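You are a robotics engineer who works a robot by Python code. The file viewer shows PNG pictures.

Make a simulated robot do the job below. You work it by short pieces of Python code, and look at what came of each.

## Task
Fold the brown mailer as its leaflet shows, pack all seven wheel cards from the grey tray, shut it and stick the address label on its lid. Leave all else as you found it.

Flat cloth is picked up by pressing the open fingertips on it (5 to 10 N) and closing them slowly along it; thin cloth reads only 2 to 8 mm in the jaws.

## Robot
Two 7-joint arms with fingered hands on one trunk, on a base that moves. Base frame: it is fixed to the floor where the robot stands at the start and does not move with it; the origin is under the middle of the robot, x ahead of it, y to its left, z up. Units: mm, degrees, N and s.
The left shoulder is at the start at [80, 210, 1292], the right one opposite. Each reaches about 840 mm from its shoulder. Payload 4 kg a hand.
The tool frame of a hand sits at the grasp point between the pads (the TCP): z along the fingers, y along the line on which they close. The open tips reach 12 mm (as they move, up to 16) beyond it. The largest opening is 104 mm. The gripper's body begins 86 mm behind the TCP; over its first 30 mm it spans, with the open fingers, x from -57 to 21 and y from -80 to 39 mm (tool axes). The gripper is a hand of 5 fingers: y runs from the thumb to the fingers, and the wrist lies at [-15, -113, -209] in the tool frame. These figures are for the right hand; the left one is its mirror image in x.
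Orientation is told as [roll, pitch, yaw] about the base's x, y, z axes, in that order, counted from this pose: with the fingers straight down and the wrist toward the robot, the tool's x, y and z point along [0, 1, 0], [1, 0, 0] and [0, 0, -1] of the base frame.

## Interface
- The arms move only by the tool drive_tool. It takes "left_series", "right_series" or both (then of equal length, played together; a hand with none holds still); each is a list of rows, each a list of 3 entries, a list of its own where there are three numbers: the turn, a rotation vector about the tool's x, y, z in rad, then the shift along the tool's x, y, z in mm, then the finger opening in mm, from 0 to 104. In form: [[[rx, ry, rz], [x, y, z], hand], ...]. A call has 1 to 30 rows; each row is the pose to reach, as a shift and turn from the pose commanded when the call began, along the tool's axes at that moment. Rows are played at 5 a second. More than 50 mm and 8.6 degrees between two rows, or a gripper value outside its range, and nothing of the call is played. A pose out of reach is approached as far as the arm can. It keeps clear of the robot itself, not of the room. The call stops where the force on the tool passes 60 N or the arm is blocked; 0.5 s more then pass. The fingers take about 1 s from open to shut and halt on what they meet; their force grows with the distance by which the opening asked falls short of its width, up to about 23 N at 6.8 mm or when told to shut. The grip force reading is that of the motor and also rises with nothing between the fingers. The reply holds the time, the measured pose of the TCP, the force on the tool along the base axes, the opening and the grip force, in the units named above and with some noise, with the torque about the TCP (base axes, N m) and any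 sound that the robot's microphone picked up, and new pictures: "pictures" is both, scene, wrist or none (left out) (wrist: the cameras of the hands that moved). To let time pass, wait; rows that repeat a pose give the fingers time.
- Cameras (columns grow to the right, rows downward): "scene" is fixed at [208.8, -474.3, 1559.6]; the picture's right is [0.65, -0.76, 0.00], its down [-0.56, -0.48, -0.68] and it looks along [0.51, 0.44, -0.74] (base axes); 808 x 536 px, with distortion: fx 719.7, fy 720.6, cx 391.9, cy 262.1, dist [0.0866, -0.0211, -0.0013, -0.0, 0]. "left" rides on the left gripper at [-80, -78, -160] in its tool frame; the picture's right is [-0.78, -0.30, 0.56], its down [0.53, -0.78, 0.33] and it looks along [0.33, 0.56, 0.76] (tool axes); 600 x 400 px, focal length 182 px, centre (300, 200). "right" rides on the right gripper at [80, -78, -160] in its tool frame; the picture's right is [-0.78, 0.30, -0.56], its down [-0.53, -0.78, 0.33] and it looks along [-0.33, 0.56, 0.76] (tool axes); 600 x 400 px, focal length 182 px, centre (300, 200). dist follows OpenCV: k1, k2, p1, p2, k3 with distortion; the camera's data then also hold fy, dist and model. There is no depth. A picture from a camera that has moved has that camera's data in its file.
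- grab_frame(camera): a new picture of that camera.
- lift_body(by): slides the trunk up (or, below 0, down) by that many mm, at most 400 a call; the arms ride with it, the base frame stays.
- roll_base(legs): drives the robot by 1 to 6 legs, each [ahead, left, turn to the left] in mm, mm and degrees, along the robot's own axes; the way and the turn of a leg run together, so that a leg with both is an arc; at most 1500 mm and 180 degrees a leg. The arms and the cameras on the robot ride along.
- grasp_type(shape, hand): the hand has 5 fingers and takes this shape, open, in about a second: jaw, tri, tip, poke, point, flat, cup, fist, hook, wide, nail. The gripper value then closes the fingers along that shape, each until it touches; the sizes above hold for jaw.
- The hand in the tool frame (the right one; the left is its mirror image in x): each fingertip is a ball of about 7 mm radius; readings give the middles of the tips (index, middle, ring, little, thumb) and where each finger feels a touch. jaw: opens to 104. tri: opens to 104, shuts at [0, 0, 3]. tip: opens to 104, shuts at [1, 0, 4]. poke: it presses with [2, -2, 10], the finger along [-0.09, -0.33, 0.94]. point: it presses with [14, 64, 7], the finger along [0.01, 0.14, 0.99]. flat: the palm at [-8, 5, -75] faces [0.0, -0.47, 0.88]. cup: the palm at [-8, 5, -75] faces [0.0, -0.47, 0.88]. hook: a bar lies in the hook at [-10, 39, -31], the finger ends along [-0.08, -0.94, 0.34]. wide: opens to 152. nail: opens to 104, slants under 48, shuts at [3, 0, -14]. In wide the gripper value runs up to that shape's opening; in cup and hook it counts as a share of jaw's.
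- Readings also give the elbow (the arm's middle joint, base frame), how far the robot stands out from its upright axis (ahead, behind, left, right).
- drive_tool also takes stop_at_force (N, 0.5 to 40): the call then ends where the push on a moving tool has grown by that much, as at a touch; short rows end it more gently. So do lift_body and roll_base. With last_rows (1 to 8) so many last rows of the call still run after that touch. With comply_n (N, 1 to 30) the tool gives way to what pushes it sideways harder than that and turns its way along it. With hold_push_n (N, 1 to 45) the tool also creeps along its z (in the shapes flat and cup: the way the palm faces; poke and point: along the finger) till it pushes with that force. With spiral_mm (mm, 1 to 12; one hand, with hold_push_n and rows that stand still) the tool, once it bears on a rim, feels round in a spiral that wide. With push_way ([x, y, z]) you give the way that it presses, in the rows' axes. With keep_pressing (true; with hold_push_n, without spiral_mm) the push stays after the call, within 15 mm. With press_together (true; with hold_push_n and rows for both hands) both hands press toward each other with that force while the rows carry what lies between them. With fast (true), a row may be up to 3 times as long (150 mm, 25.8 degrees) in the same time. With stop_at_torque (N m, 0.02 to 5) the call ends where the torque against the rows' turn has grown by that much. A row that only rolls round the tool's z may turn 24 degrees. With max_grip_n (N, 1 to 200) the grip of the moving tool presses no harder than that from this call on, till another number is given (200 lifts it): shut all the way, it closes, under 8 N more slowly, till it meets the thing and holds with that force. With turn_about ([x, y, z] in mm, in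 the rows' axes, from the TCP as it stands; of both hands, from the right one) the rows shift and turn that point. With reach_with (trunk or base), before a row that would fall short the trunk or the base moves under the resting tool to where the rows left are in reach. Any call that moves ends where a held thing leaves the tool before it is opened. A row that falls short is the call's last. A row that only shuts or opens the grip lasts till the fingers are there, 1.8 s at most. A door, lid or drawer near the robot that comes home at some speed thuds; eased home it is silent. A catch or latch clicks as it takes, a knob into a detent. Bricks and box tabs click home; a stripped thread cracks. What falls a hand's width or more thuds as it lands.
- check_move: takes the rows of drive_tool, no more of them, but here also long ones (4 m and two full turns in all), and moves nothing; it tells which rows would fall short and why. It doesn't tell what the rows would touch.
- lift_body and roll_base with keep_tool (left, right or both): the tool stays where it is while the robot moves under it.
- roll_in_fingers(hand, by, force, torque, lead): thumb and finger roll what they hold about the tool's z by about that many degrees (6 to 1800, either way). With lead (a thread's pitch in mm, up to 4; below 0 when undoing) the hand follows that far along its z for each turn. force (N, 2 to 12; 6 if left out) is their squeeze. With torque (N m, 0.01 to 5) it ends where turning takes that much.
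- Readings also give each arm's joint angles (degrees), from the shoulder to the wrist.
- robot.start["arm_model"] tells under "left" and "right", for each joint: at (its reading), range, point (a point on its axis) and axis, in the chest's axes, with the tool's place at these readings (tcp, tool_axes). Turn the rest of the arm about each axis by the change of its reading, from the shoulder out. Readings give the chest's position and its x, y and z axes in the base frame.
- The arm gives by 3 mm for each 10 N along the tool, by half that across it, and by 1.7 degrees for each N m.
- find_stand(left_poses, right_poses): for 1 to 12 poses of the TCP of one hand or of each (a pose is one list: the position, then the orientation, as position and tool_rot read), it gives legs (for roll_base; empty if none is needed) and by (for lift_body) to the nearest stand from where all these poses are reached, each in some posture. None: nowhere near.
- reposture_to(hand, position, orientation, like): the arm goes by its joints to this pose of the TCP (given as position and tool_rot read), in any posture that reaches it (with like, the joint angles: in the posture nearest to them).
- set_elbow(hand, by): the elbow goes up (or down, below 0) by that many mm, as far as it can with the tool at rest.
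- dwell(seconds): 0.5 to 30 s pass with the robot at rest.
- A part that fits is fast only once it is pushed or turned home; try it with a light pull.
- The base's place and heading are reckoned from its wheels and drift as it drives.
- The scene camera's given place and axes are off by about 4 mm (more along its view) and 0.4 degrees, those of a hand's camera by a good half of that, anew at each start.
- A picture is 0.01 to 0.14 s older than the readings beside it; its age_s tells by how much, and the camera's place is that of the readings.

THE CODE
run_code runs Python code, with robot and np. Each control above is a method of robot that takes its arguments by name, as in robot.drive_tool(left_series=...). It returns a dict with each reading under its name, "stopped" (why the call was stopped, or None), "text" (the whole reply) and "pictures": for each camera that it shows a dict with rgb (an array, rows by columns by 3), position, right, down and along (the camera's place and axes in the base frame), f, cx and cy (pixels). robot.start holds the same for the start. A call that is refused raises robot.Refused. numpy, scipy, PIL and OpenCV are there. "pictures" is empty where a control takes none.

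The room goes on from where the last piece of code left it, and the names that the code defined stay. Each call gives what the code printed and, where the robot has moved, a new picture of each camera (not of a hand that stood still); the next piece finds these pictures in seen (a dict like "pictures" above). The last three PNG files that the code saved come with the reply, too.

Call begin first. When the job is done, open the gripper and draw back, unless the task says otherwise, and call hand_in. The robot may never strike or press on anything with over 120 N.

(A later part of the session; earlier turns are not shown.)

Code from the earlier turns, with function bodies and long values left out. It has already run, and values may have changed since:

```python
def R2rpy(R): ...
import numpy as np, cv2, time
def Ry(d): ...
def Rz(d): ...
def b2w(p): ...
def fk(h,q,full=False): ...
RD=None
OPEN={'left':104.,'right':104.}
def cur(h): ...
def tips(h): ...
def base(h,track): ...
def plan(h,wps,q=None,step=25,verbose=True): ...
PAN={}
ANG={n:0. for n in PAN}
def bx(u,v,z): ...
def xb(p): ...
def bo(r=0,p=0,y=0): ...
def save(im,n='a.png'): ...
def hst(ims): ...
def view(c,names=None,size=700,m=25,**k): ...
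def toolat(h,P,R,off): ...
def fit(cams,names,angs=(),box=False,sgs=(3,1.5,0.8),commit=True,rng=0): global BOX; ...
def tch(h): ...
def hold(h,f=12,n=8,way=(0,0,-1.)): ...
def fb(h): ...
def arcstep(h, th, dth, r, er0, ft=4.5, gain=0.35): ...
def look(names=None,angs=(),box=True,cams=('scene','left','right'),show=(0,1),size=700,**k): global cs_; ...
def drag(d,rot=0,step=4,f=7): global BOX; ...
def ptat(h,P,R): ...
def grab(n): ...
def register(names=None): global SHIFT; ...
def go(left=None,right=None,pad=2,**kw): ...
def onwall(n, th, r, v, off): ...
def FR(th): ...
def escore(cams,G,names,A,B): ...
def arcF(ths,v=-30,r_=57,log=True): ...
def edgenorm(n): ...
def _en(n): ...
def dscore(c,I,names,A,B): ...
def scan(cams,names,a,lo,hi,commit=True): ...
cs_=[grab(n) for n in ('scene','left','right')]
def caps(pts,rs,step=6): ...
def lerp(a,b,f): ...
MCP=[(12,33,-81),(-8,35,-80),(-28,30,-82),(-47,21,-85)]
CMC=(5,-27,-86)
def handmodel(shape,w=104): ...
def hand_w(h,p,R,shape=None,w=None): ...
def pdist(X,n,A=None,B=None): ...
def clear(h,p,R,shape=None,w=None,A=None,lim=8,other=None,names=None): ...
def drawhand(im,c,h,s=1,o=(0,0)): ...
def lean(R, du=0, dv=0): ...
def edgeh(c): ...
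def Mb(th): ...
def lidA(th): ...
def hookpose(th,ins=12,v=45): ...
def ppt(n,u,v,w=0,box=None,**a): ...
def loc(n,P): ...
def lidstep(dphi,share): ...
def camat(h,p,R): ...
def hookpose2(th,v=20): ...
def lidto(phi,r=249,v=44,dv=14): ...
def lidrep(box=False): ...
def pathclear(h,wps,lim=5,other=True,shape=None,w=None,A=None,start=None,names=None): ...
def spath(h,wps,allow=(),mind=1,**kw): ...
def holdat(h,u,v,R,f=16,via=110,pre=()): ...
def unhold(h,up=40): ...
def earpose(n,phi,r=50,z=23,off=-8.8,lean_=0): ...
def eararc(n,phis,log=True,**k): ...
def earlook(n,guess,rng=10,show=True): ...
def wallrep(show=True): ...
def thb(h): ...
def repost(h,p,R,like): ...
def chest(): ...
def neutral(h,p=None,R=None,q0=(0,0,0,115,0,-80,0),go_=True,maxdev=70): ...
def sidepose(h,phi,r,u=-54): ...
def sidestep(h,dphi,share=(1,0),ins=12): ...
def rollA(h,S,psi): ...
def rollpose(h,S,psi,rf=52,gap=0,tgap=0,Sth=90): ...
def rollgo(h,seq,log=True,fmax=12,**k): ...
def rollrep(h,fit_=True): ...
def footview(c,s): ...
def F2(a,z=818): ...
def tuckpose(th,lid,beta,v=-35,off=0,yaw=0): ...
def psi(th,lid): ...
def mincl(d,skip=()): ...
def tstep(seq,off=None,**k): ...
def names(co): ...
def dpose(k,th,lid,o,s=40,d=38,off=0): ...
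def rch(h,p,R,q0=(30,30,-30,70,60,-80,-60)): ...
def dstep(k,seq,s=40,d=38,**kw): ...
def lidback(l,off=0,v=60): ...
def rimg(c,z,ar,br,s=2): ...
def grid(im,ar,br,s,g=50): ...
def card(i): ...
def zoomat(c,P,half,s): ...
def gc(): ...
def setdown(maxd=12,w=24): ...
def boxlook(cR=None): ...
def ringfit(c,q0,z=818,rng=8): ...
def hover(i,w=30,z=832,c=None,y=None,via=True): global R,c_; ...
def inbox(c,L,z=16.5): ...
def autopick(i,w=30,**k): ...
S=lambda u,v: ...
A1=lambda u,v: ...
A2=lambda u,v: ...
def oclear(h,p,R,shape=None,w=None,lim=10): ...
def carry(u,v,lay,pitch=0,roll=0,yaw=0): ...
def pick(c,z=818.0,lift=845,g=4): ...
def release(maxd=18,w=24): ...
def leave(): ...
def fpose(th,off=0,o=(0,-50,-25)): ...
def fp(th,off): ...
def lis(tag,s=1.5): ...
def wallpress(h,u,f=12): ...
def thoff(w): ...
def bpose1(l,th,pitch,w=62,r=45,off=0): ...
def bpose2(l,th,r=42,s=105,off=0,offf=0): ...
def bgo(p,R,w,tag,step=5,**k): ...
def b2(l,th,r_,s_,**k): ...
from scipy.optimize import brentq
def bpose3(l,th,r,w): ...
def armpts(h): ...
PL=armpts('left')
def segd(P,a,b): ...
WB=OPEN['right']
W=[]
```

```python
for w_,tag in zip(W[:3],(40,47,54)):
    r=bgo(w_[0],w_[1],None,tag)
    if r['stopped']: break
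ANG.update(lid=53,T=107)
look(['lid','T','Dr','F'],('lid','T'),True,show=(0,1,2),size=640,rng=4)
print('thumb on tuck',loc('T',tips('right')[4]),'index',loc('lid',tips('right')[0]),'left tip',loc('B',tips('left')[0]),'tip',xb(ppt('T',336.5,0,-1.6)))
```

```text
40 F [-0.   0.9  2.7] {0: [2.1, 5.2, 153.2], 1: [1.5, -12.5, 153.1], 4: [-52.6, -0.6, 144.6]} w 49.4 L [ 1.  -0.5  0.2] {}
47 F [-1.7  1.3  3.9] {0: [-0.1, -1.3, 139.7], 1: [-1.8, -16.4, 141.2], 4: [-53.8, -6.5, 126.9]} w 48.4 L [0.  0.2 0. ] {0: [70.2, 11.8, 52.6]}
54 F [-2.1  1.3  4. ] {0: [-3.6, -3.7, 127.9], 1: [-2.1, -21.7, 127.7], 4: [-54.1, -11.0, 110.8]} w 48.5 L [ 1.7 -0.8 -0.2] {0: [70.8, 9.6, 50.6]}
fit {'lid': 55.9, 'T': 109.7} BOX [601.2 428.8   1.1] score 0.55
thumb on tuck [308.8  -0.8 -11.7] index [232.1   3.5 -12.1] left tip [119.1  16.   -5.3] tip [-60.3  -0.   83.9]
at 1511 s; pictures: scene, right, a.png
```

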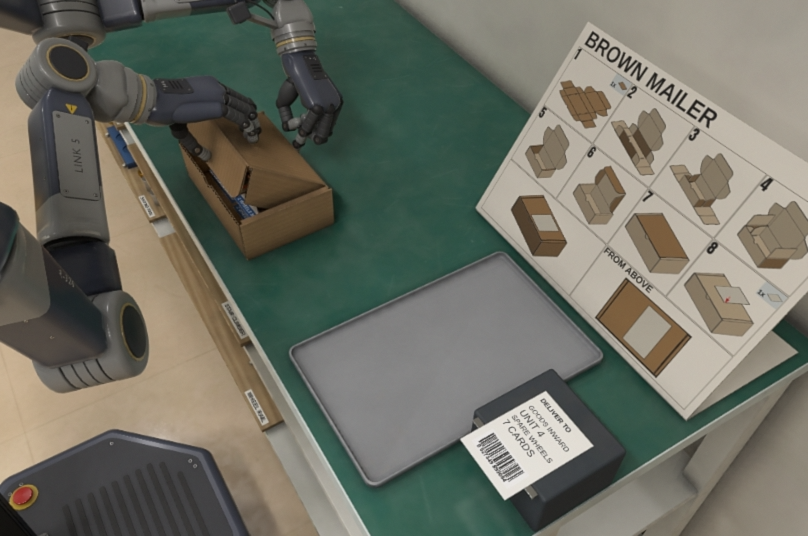

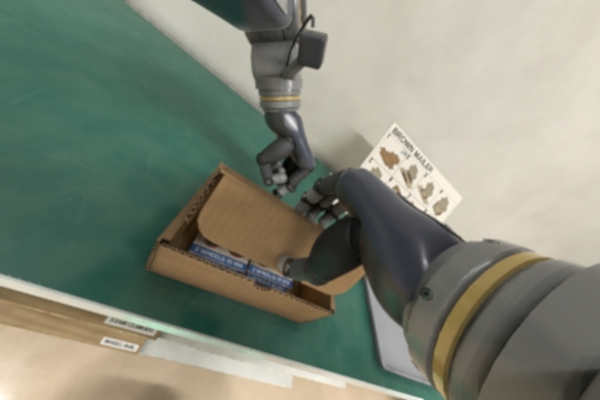

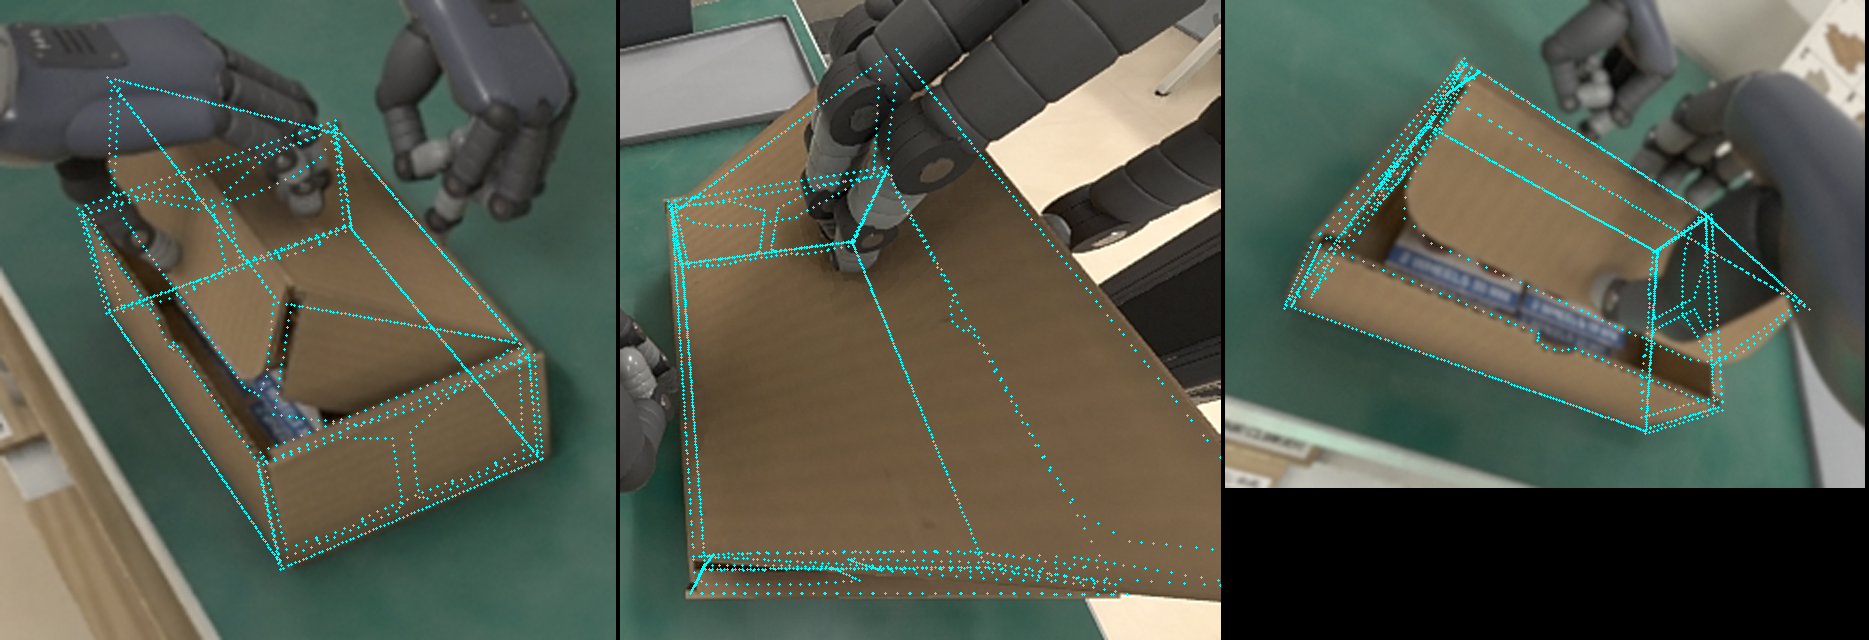

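```python
for B_ in ([601.2,428.8,1.1],[603,428.5,1.5],[602,429,2.5]):
    BOX=np.array(B_);ANG.update(lid=53,T=109)
    fit(cs_,['lid','T','Dr','F','Sr','Sl'],('lid','T','B'),True,sgs=(1.5,.8),commit=False)
BOX=np.array([603,428.5,1.5]);ANG.update(lid=53,T=109)
fit(cs_,['lid','T','Dr','F','Sr','Sl'],('lid','T'),True,sgs=(1.5,.8))
save(hst([view(c_,None,640) for c_ in cs_]))
print('thumb on tuck',loc('T',tips('right')[4]),'index',loc('lid',tips('right')[0]),'left tip',loc('B',tips('left')[0]),'tip',xb(ppt('T',336.5,0,-1.6)),tch('left'))
```

```text
fit {'lid': 54.6, 'T': 106.4, 'B': 91.1} BOX [603.6 428.6   1.9] score 0.56
fit {'lid': 54.7, 'T': 106.5, 'B': 91.1} BOX [603.6 428.6   1.9] score 0.56
fit {'lid': 54.1, 'T': 106.9, 'B': 91.6} BOX [603.7 428.8   1.9] score 0.56
fit {'lid': 55.3, 'T': 106.5} BOX [603.5 429.5   1.5] score 0.55
thumb on tuck [311.7  -0.9 -11.9] index [234.1   3.   -9.7] left tip [119.1  14.9  -3.1] tip [-63.6  -0.   86.5] {0: [65.9, 14.4, 50.6]}
at 1511 s; pictures: a.png
```

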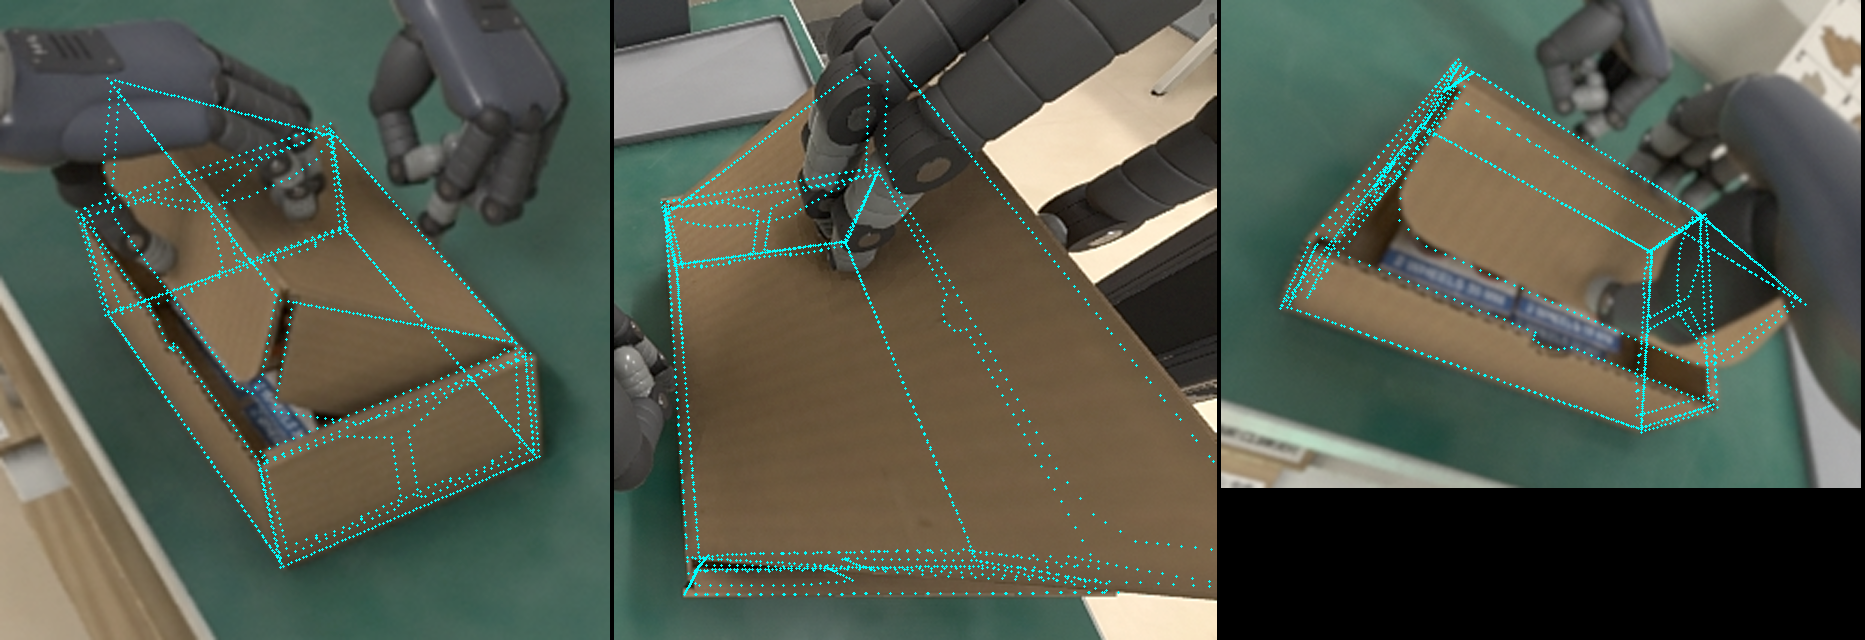

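```python
BOX=np.array([601.,429.3,1.6])
def swing(dphi,du=0,w=None):
    p,R=base('right',True);H=ppt('lid',137.7,0,0);Q=Rz(BOX[2])@Ry(-dphi)@Rz(-BOX[2])
    return bgo(H+Q@(p-H)+Rz(BOX[2])@[du,0,0],Q@R,w,dphi,step=3)
r=swing(6,1.0)
if not r['stopped'] and fb('right')[2]<7: r=swing(6,0)
ANG.update(lid=66,T=108)
look(['lid','T','Dr','F','Sr'],('lid','T'),False,show=(0,1,2),size=640,rng=3)
save(hst([view(c_,None,900,draw=False) for c_ in (cs_[0],cs_[2])]),'b.png')
print('thumb',xb(tips('right')[4]),'tip',xb(ppt('T',336.5,0,-1.6)))
```

```text
6 F [-1.6  1.5  3.4] {0: [-11.8, 1.9, 118.7], 1: [-10.9, -15.6, 118.3], 4: [-60.3, -1.7, 96.7]} w 48.4 L [ 1.9 -0.9 -0.2] {0: [68.4, 15.3, 51.1]}
6 F [-1.4  0.8  3.2] {0: [-13.9, 3.7, 110.4], 1: [-14.1, -15.1, 109.3], 4: [-60.3, -1.0, 81.8]} w 48.2 L [ 1.2 -0.5 -0.7] {0: [68.2, 15.5, 51.7]}
fit {'lid': 68.2, 'T': 108.2} BOX [601.  429.3   1.6] score 0.48
thumb [-65.5   0.9  82.9] tip [-62.   -0.   56.2]
at 1514 s; pictures: scene, right, a.png, b.png
```

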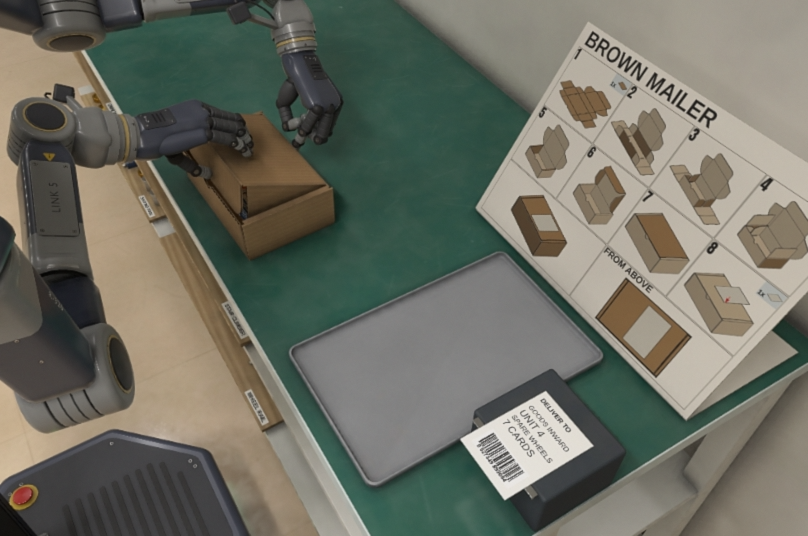

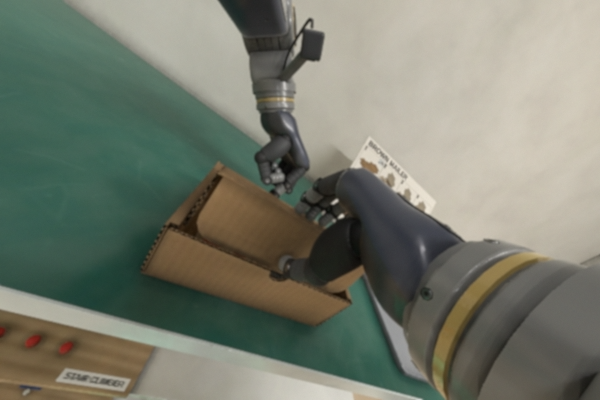

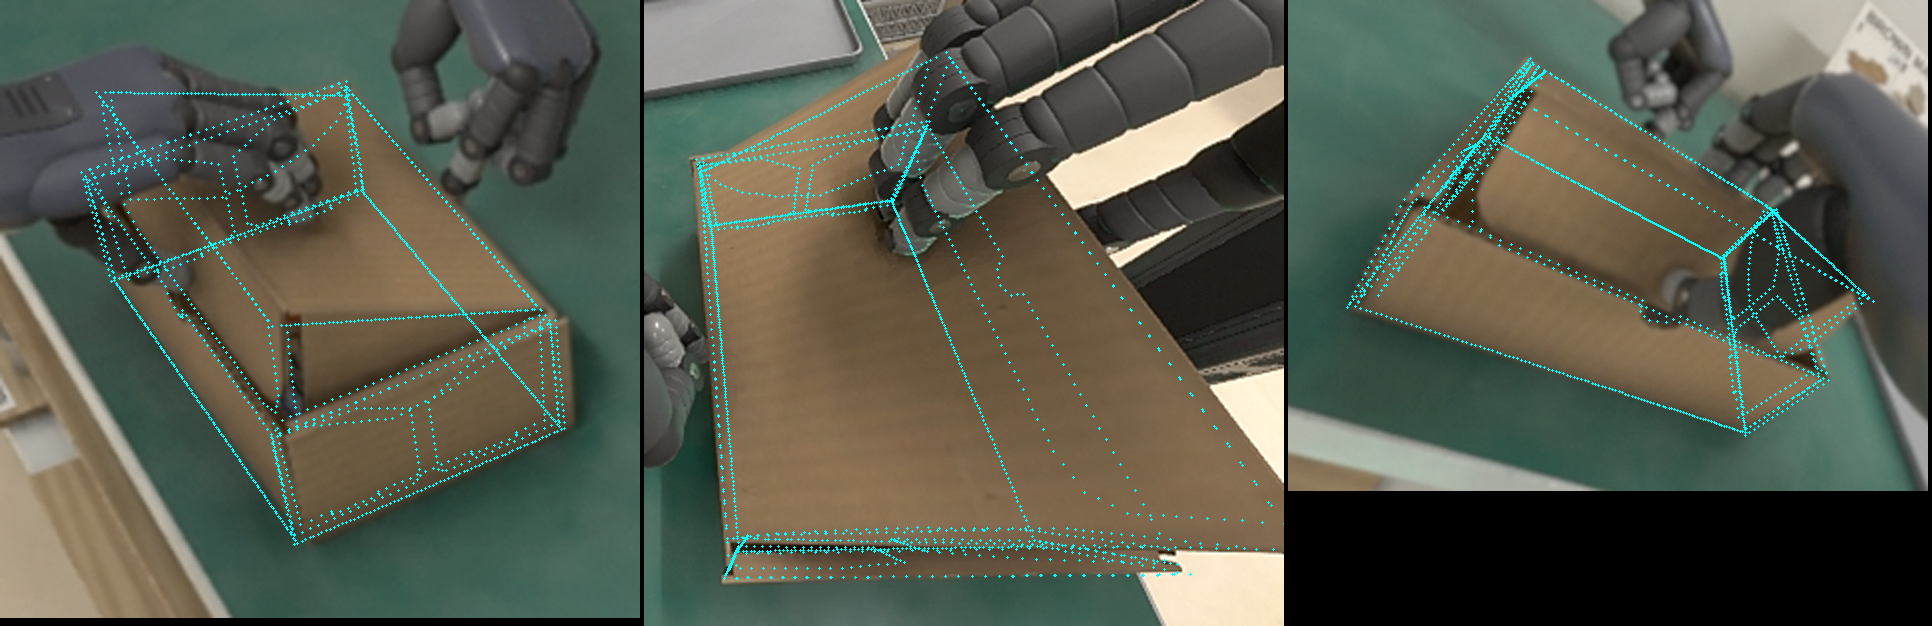

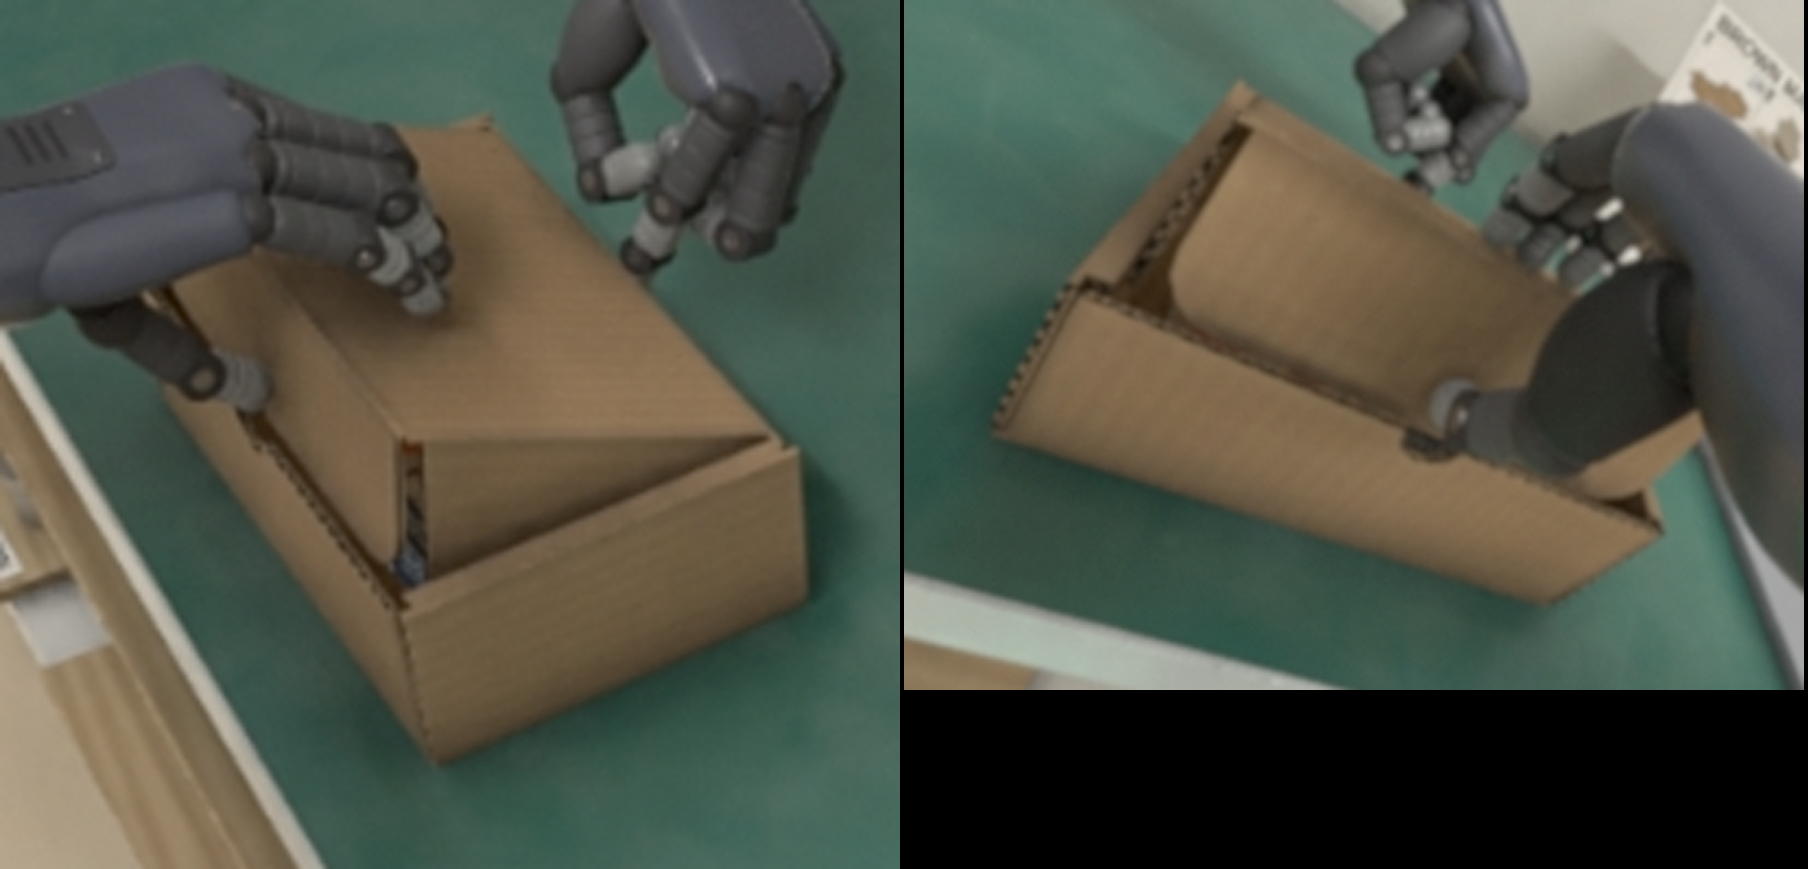

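```python
ioff=np.array(RD['right_fingertips'])[0];C0=tips('right')[0];print(xb(C0),loc('lid',C0))
for pi,dz in ((-22,0.5),(-10,1.5),(3,3)):
    R=bo(0,pi,0);r=bgo(toolat('right',C0+[0,0,-dz],R,ioff),R,None,pi);print('   thumb',xb(tips('right')[4]))
q=xb(C0)
for z,u in ((104,q[0]-2),(94,q[0]-4),(85,q[0]-5),(80,q[0]-5)):
    r=bgo(toolat('right',bx(u,q[1],z),R,ioff),R,None,z,step=3)
    if r['stopped'] or fb('right')[2]>8: break
cS=grab('scene');cL=grab('left');cR=grab('right');ANG.update(lid=88,T=92)
save(hst([view(c_,None,640,draw=False) for c_ in (cS,cL,cR)]))
```

```text
[-11.6   3.4 114.7] [229.2   3.4 -12.1]
-22 F [-1.5 -0.3  2.1] {0: [-12.5, 1.9, 113.2], 1: [-9.7, -17.9, 111.7], 4: [-61.9, -4.6, 92.3]} w 48.6 L [ 1.4 -0.3 -1. ] {0: [69.0, 15.9, 52.1]}
   thumb [-68.3  -3.3  94.4]
-10 F [-0.8 -1.   2.4] {1: [-8.4, -17.3, 108.0], 4: [-66.7, -3.6, 102.0]} w 48.1 L [0.6 0.6 0.6] {0: [69.1, 13.3, 51.1]}
   thumb [-72.6  -3.5 104.7]
3 F [ 0.4 -1.3  1.6] {1: [-11.9, -15.7, 104.9]} w 48.0 L [-0.1  0.2 -0.6] {}
   thumb [-73.3  -3.5 115.7]
104 F [ 0.4 -0.3  2.2] {1: [-12.3, -14.4, 96.1]} w 48.4 L [ 0.1 -0.1  0. ] {}
94 F [0.1 1.5 2.2] {1: [-13.9, -13.0, 85.7]} w 47.8 L [ 0.6  0.4 -0.3] {}
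85 F [-1.   0.8  5.6] {0: [-13.4, 4.7, 81.3], 1: [-16.9, -15.5, 80.3]} w 47.4 L [-0.2 -0.1 -0.4] {}
80 F [-1.1 -0.2  7.2] {0: [-11.4, 4.9, 78.4], 1: [-16.1, -11.8, 78.1]} w 48.1 L [-0.   0.7 -0.2] {}
at 1526 s; pictures: scene, right, a.png
```

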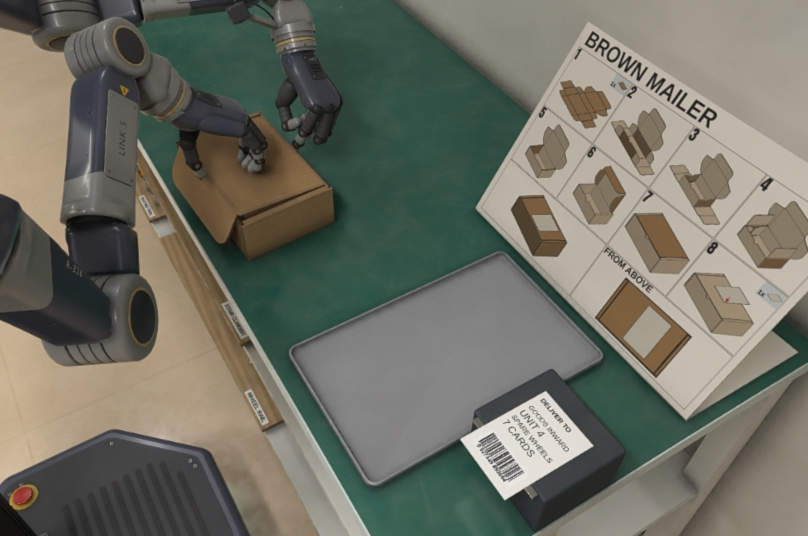

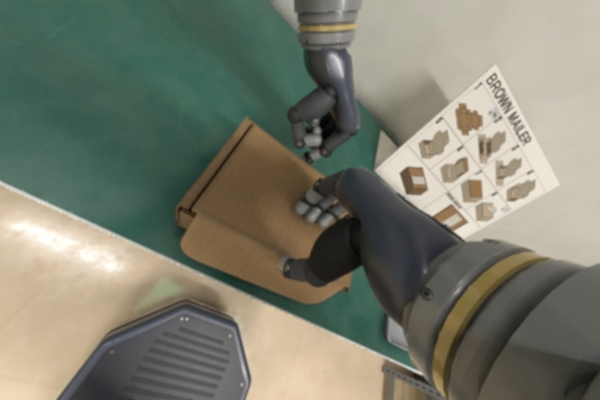

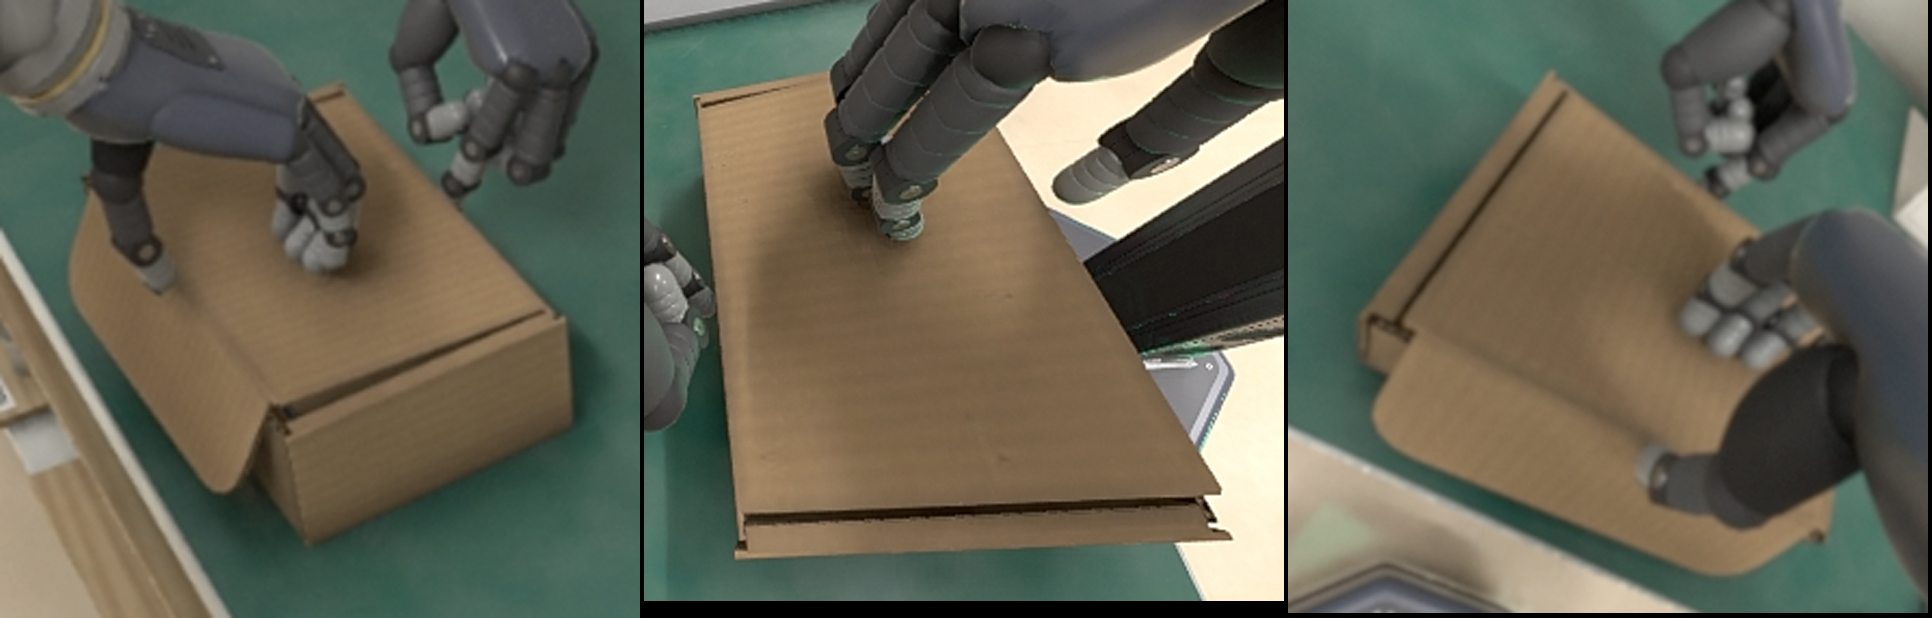

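```python
import inspect
cs_=[grab(n) for n in ('scene','left','right')]
P=bx(0,0,50) if True else None
print(P)
from PIL import Image
a=zoomat(cs_[0],P,130,4)
print(type(a))
save(a)
Image.fromarray(cs_[1]['rgb']).resize((1200,800)).save('l.png');Image.fromarray(cs_[2]['rgb']).resize((1200,800)).save('r.png')
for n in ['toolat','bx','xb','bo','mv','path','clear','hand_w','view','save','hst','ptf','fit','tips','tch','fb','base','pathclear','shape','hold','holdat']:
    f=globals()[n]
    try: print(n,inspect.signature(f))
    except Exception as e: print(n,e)
print(PAN.keys())
```

```text
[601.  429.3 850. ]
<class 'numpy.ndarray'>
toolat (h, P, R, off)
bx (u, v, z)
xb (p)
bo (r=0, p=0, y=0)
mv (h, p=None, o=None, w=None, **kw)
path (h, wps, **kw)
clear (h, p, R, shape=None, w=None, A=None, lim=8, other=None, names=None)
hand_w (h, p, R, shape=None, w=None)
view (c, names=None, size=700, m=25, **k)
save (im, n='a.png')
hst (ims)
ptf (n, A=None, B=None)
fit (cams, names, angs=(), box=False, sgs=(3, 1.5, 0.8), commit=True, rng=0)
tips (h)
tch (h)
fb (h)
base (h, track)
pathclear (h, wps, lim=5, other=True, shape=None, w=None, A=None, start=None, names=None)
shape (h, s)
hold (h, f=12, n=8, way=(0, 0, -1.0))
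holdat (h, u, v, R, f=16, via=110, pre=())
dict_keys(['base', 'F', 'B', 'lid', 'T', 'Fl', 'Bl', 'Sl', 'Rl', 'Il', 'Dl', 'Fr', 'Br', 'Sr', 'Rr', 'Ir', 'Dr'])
at 1526 s; pictures: a.png, l.png, r.png
```

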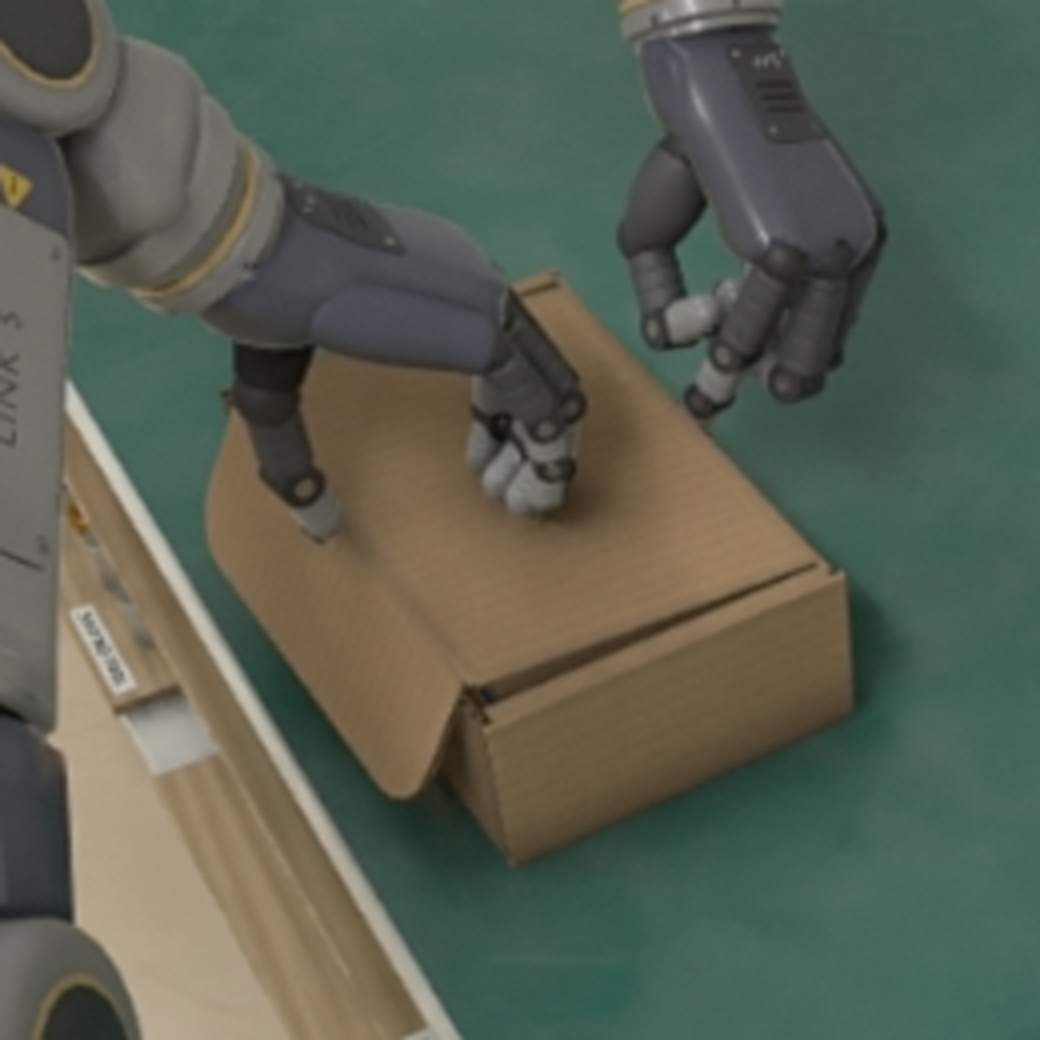

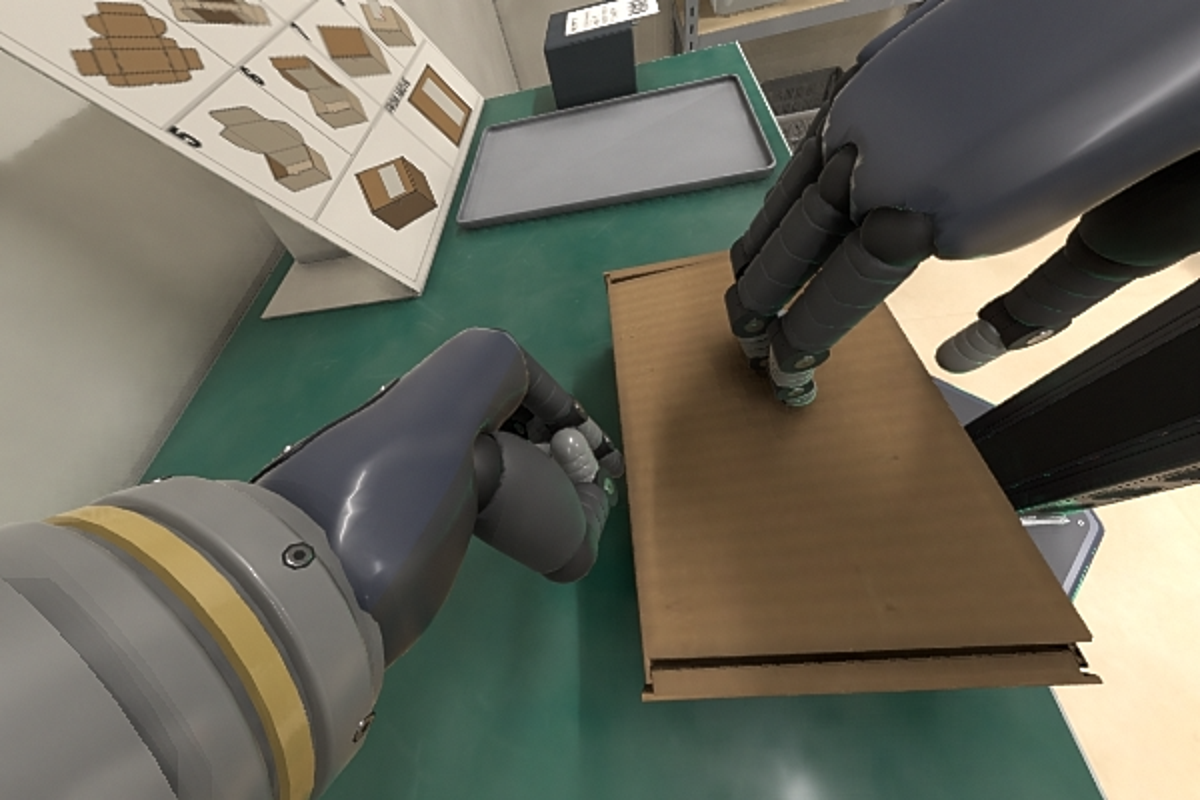

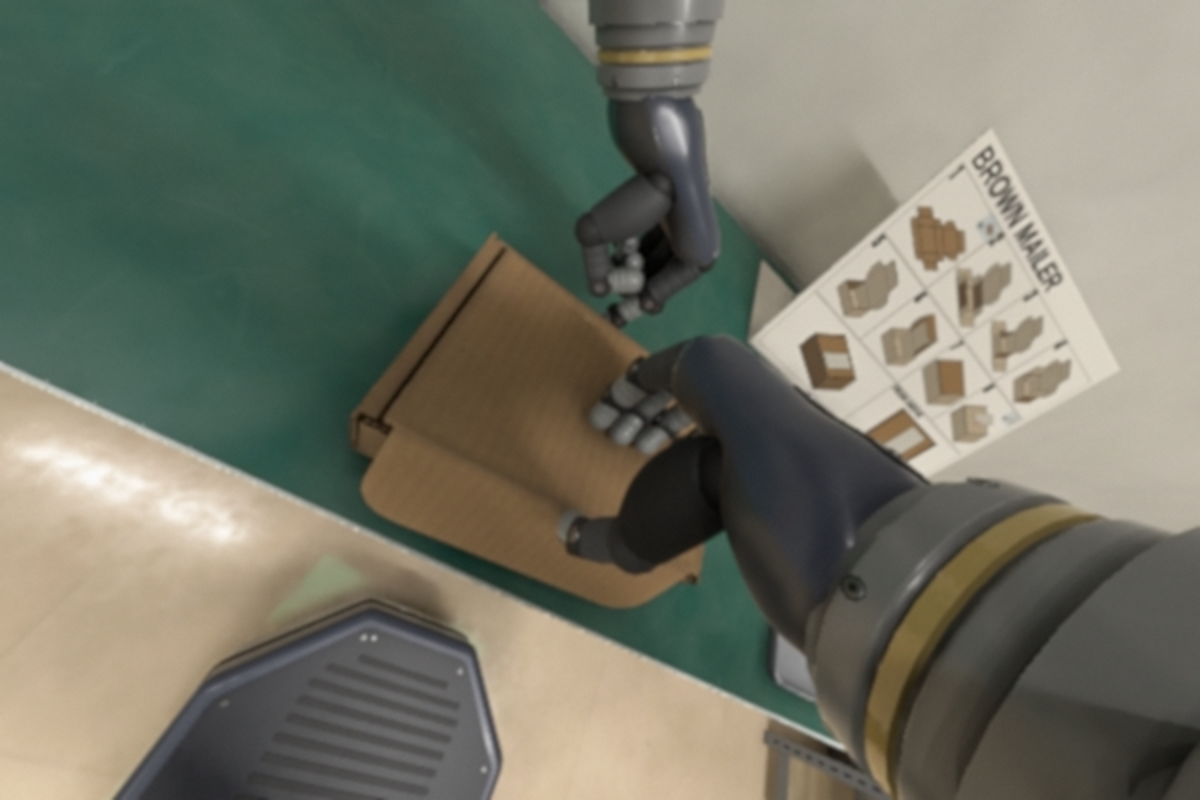

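```python
print(fb('right'),tch('right'),xb(cur('right')[0]))
for i in range(5):
    swing(-6)
    print('   tips',np.round([xb(t) for t in tips('right')],1).tolist())
cs_=[grab(n) for n in ('scene','left','right')]
save(hst([zoomat(cs_[0],bx(0,0,80),130,3),zoomat(cs_[1],bx(-20,40,80),130,3)]))
```

```text
[-1.1 -0.2  7.2] {0: [-11.4, 4.9, 78.4], 1: [-16.1, -11.8, 78.1]} [-44.9  -3.9  91.1]
-6 F [0.4 0.5 1.5] {0: [-10.1, 5.4, 81.9]} w 48.7 L [-0.3 -0.3 -0.4] {}
   tips [[-11.1, 2.0, 91.0], [-12.2, -15.6, 90.1], [-10.6, -32.5, 94.1], [-6.9, -46.3, 105.9], [-73.9, -4.2, 100.8]]
-6 F [ 0.2 -0.6 -0.3] {1: [-12.9, -11.5, 89.0]} w 48.4 L [-0.2  0.2  0.6] {}
   tips [[-9.9, 1.8, 97.5], [-10.3, -15.2, 96.9], [-8.1, -32.1, 100.7], [-3.2, -45.9, 112.0], [-70.5, -4.0, 114.1]]
-6 F [-0.4 -0.2 -1. ] {} w 48.4 L [ 0.6 -0.5  0. ] {}
   tips [[-6.8, 1.9, 107.2], [-6.1, -14.8, 108.3], [-4.5, -32.1, 110.7], [1.6, -45.9, 121.4], [-65.2, -4.0, 130.1]]
-6 F [ 0.4 -0.2  0.5] {} w 48.5 L [ 0.1 -0.3  0.1] {}
   tips [[-2.4, 0.7, 114.7], [-1.6, -16.0, 115.8], [0.3, -33.3, 117.9], [7.5, -47.0, 128.0], [-57.9, -5.1, 143.8]]
-6 F [ 0.4  0.1 -0.2] {} w 48.5 L [ 0.   0.9 -0.2] {}
   tips [[2.9, 0.7, 123.8], [3.8, -16.0, 124.7], [5.9, -33.3, 126.5], [14.1, -47.2, 135.8], [-49.5, -5.3, 158.2]]
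at 1534 s; pictures: scene, right, a.png
```

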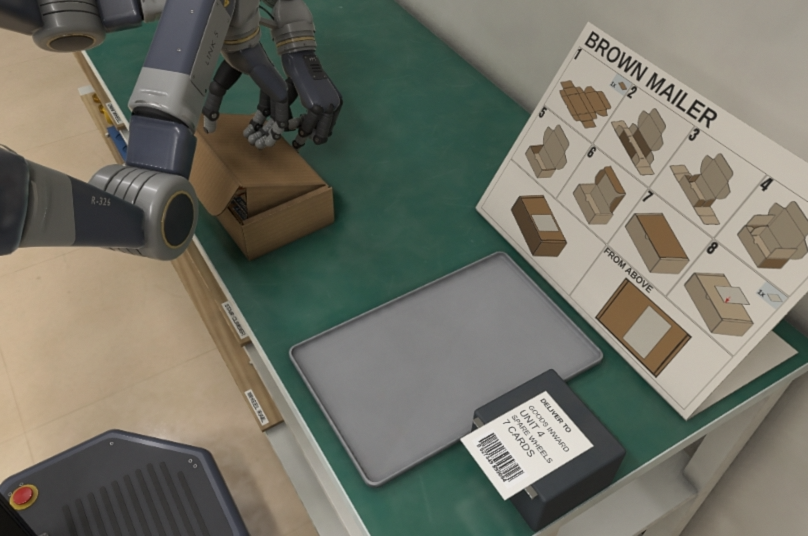

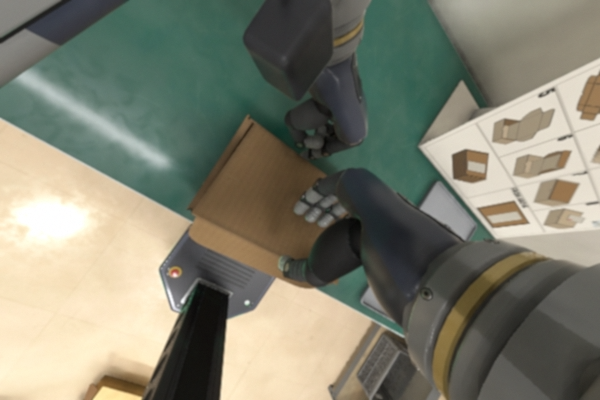

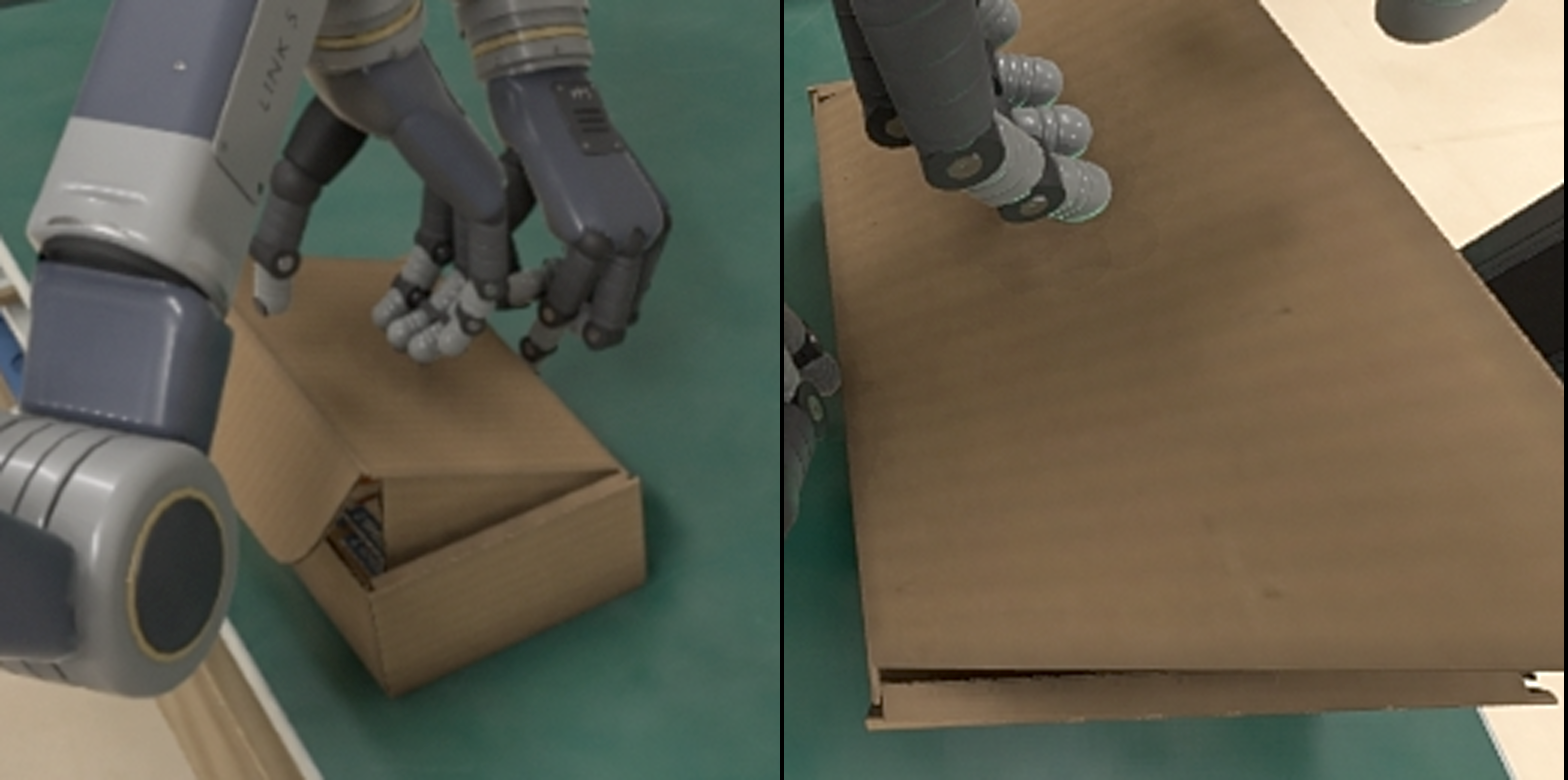

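```python
ANG['lid']=69;ANG['T']=68
look(['lid','T','Sr','Dr','F','Rl','Rr'],angs=('lid','T'),box=True,rng=6,show=(0,1,2),size=640)
print(ANG['lid'],ANG['T'],BOX)
```

```text
fit {'lid': 64.6, 'T': 71.0} BOX [600.5 429.    4.1] score 0.44
64.58517130695574 70.97655830247147 [600.5 429.    4.1]
at 1534 s; pictures: a.png
```

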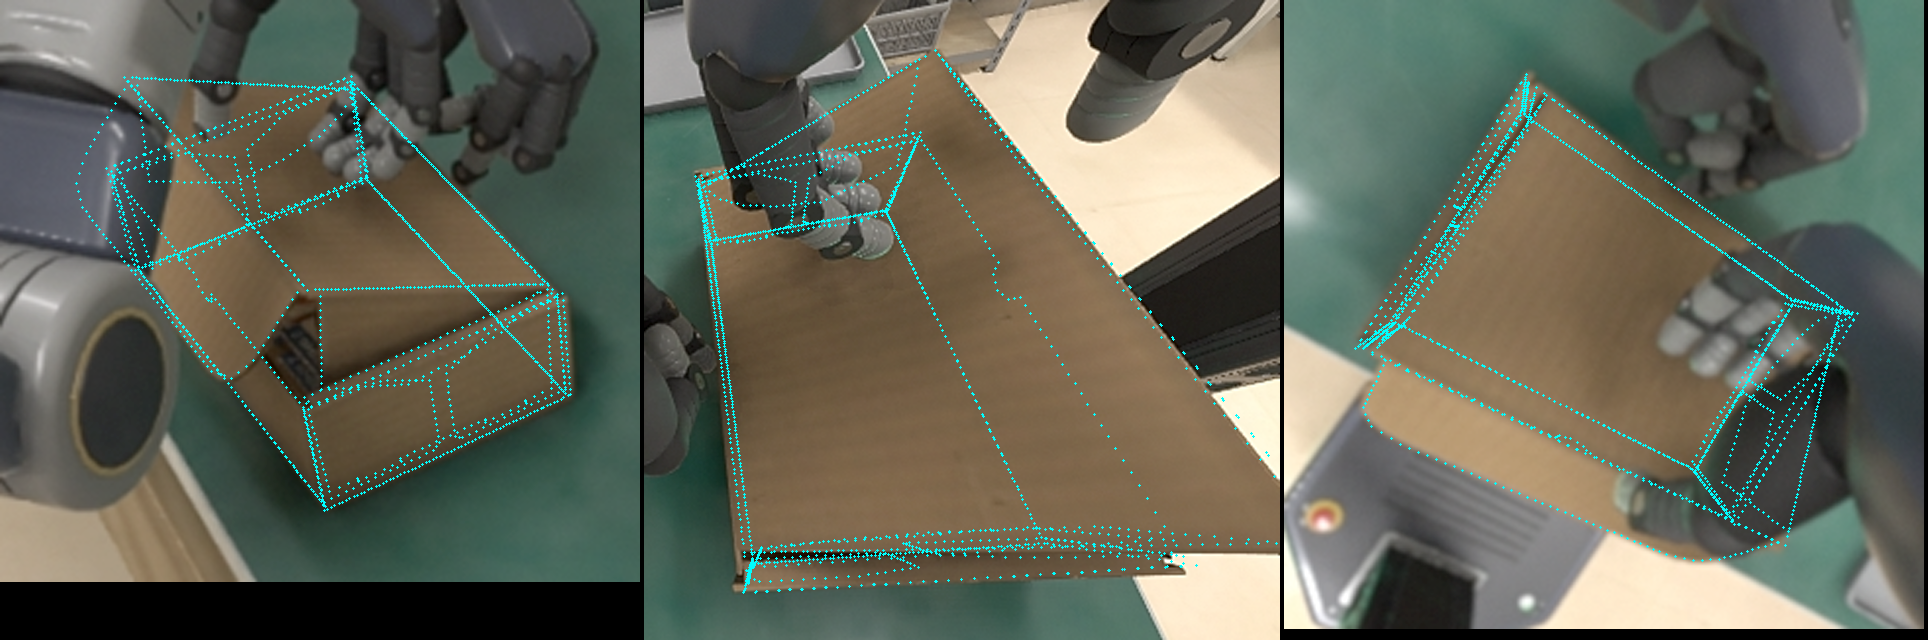

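```python
print('left tip',np.round([xb(t) for t in tips('left')],1).tolist())
print('tuck tip',xb(ppt('T',336.5,0,0)),'crease',xb(ppt('T',273,0,0)))
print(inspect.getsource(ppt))
H=hand_w('right',*cur('right'),'jaw',104)
print(type(H), len(H))
p,R=cur('right')
try:
    for h in H: print(h if not hasattr(h,'shape') else h.shape)
except Exception as e: print(e)
print(MCP,CMC)
def thp(u,z,pitch,w,v=0,yaw=0):
    R=bo(0,pitch,yaw);return toolat('right',bx(u,v,z),R,thoff(w)),R
for pitch in (-15,-25,-35):
  for (u,z) in [(-120,110),(-118,68),(-88,68)]:
    p,R=thp(u,z,pitch,100)
    print(pitch,u,z,clear('right',p,R,'jaw',100,other=True,lim=15))
```

```text
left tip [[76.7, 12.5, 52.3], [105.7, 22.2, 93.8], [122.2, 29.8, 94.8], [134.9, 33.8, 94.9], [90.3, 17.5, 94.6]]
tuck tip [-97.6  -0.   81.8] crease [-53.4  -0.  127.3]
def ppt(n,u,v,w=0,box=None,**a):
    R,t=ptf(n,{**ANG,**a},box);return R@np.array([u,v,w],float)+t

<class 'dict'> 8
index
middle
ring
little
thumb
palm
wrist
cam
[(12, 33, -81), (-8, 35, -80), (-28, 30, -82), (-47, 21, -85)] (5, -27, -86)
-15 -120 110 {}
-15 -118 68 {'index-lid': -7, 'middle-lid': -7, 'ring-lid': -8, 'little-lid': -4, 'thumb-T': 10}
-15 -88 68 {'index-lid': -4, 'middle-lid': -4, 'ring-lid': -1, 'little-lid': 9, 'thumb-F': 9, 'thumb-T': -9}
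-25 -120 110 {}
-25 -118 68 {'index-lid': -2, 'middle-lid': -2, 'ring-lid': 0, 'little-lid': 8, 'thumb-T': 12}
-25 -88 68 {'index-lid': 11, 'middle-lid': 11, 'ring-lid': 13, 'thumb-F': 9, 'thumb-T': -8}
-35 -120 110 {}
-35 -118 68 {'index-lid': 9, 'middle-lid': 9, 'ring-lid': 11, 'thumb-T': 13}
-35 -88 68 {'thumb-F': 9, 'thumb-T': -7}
at 1534 s; pictures: none, as the robot has not moved
```

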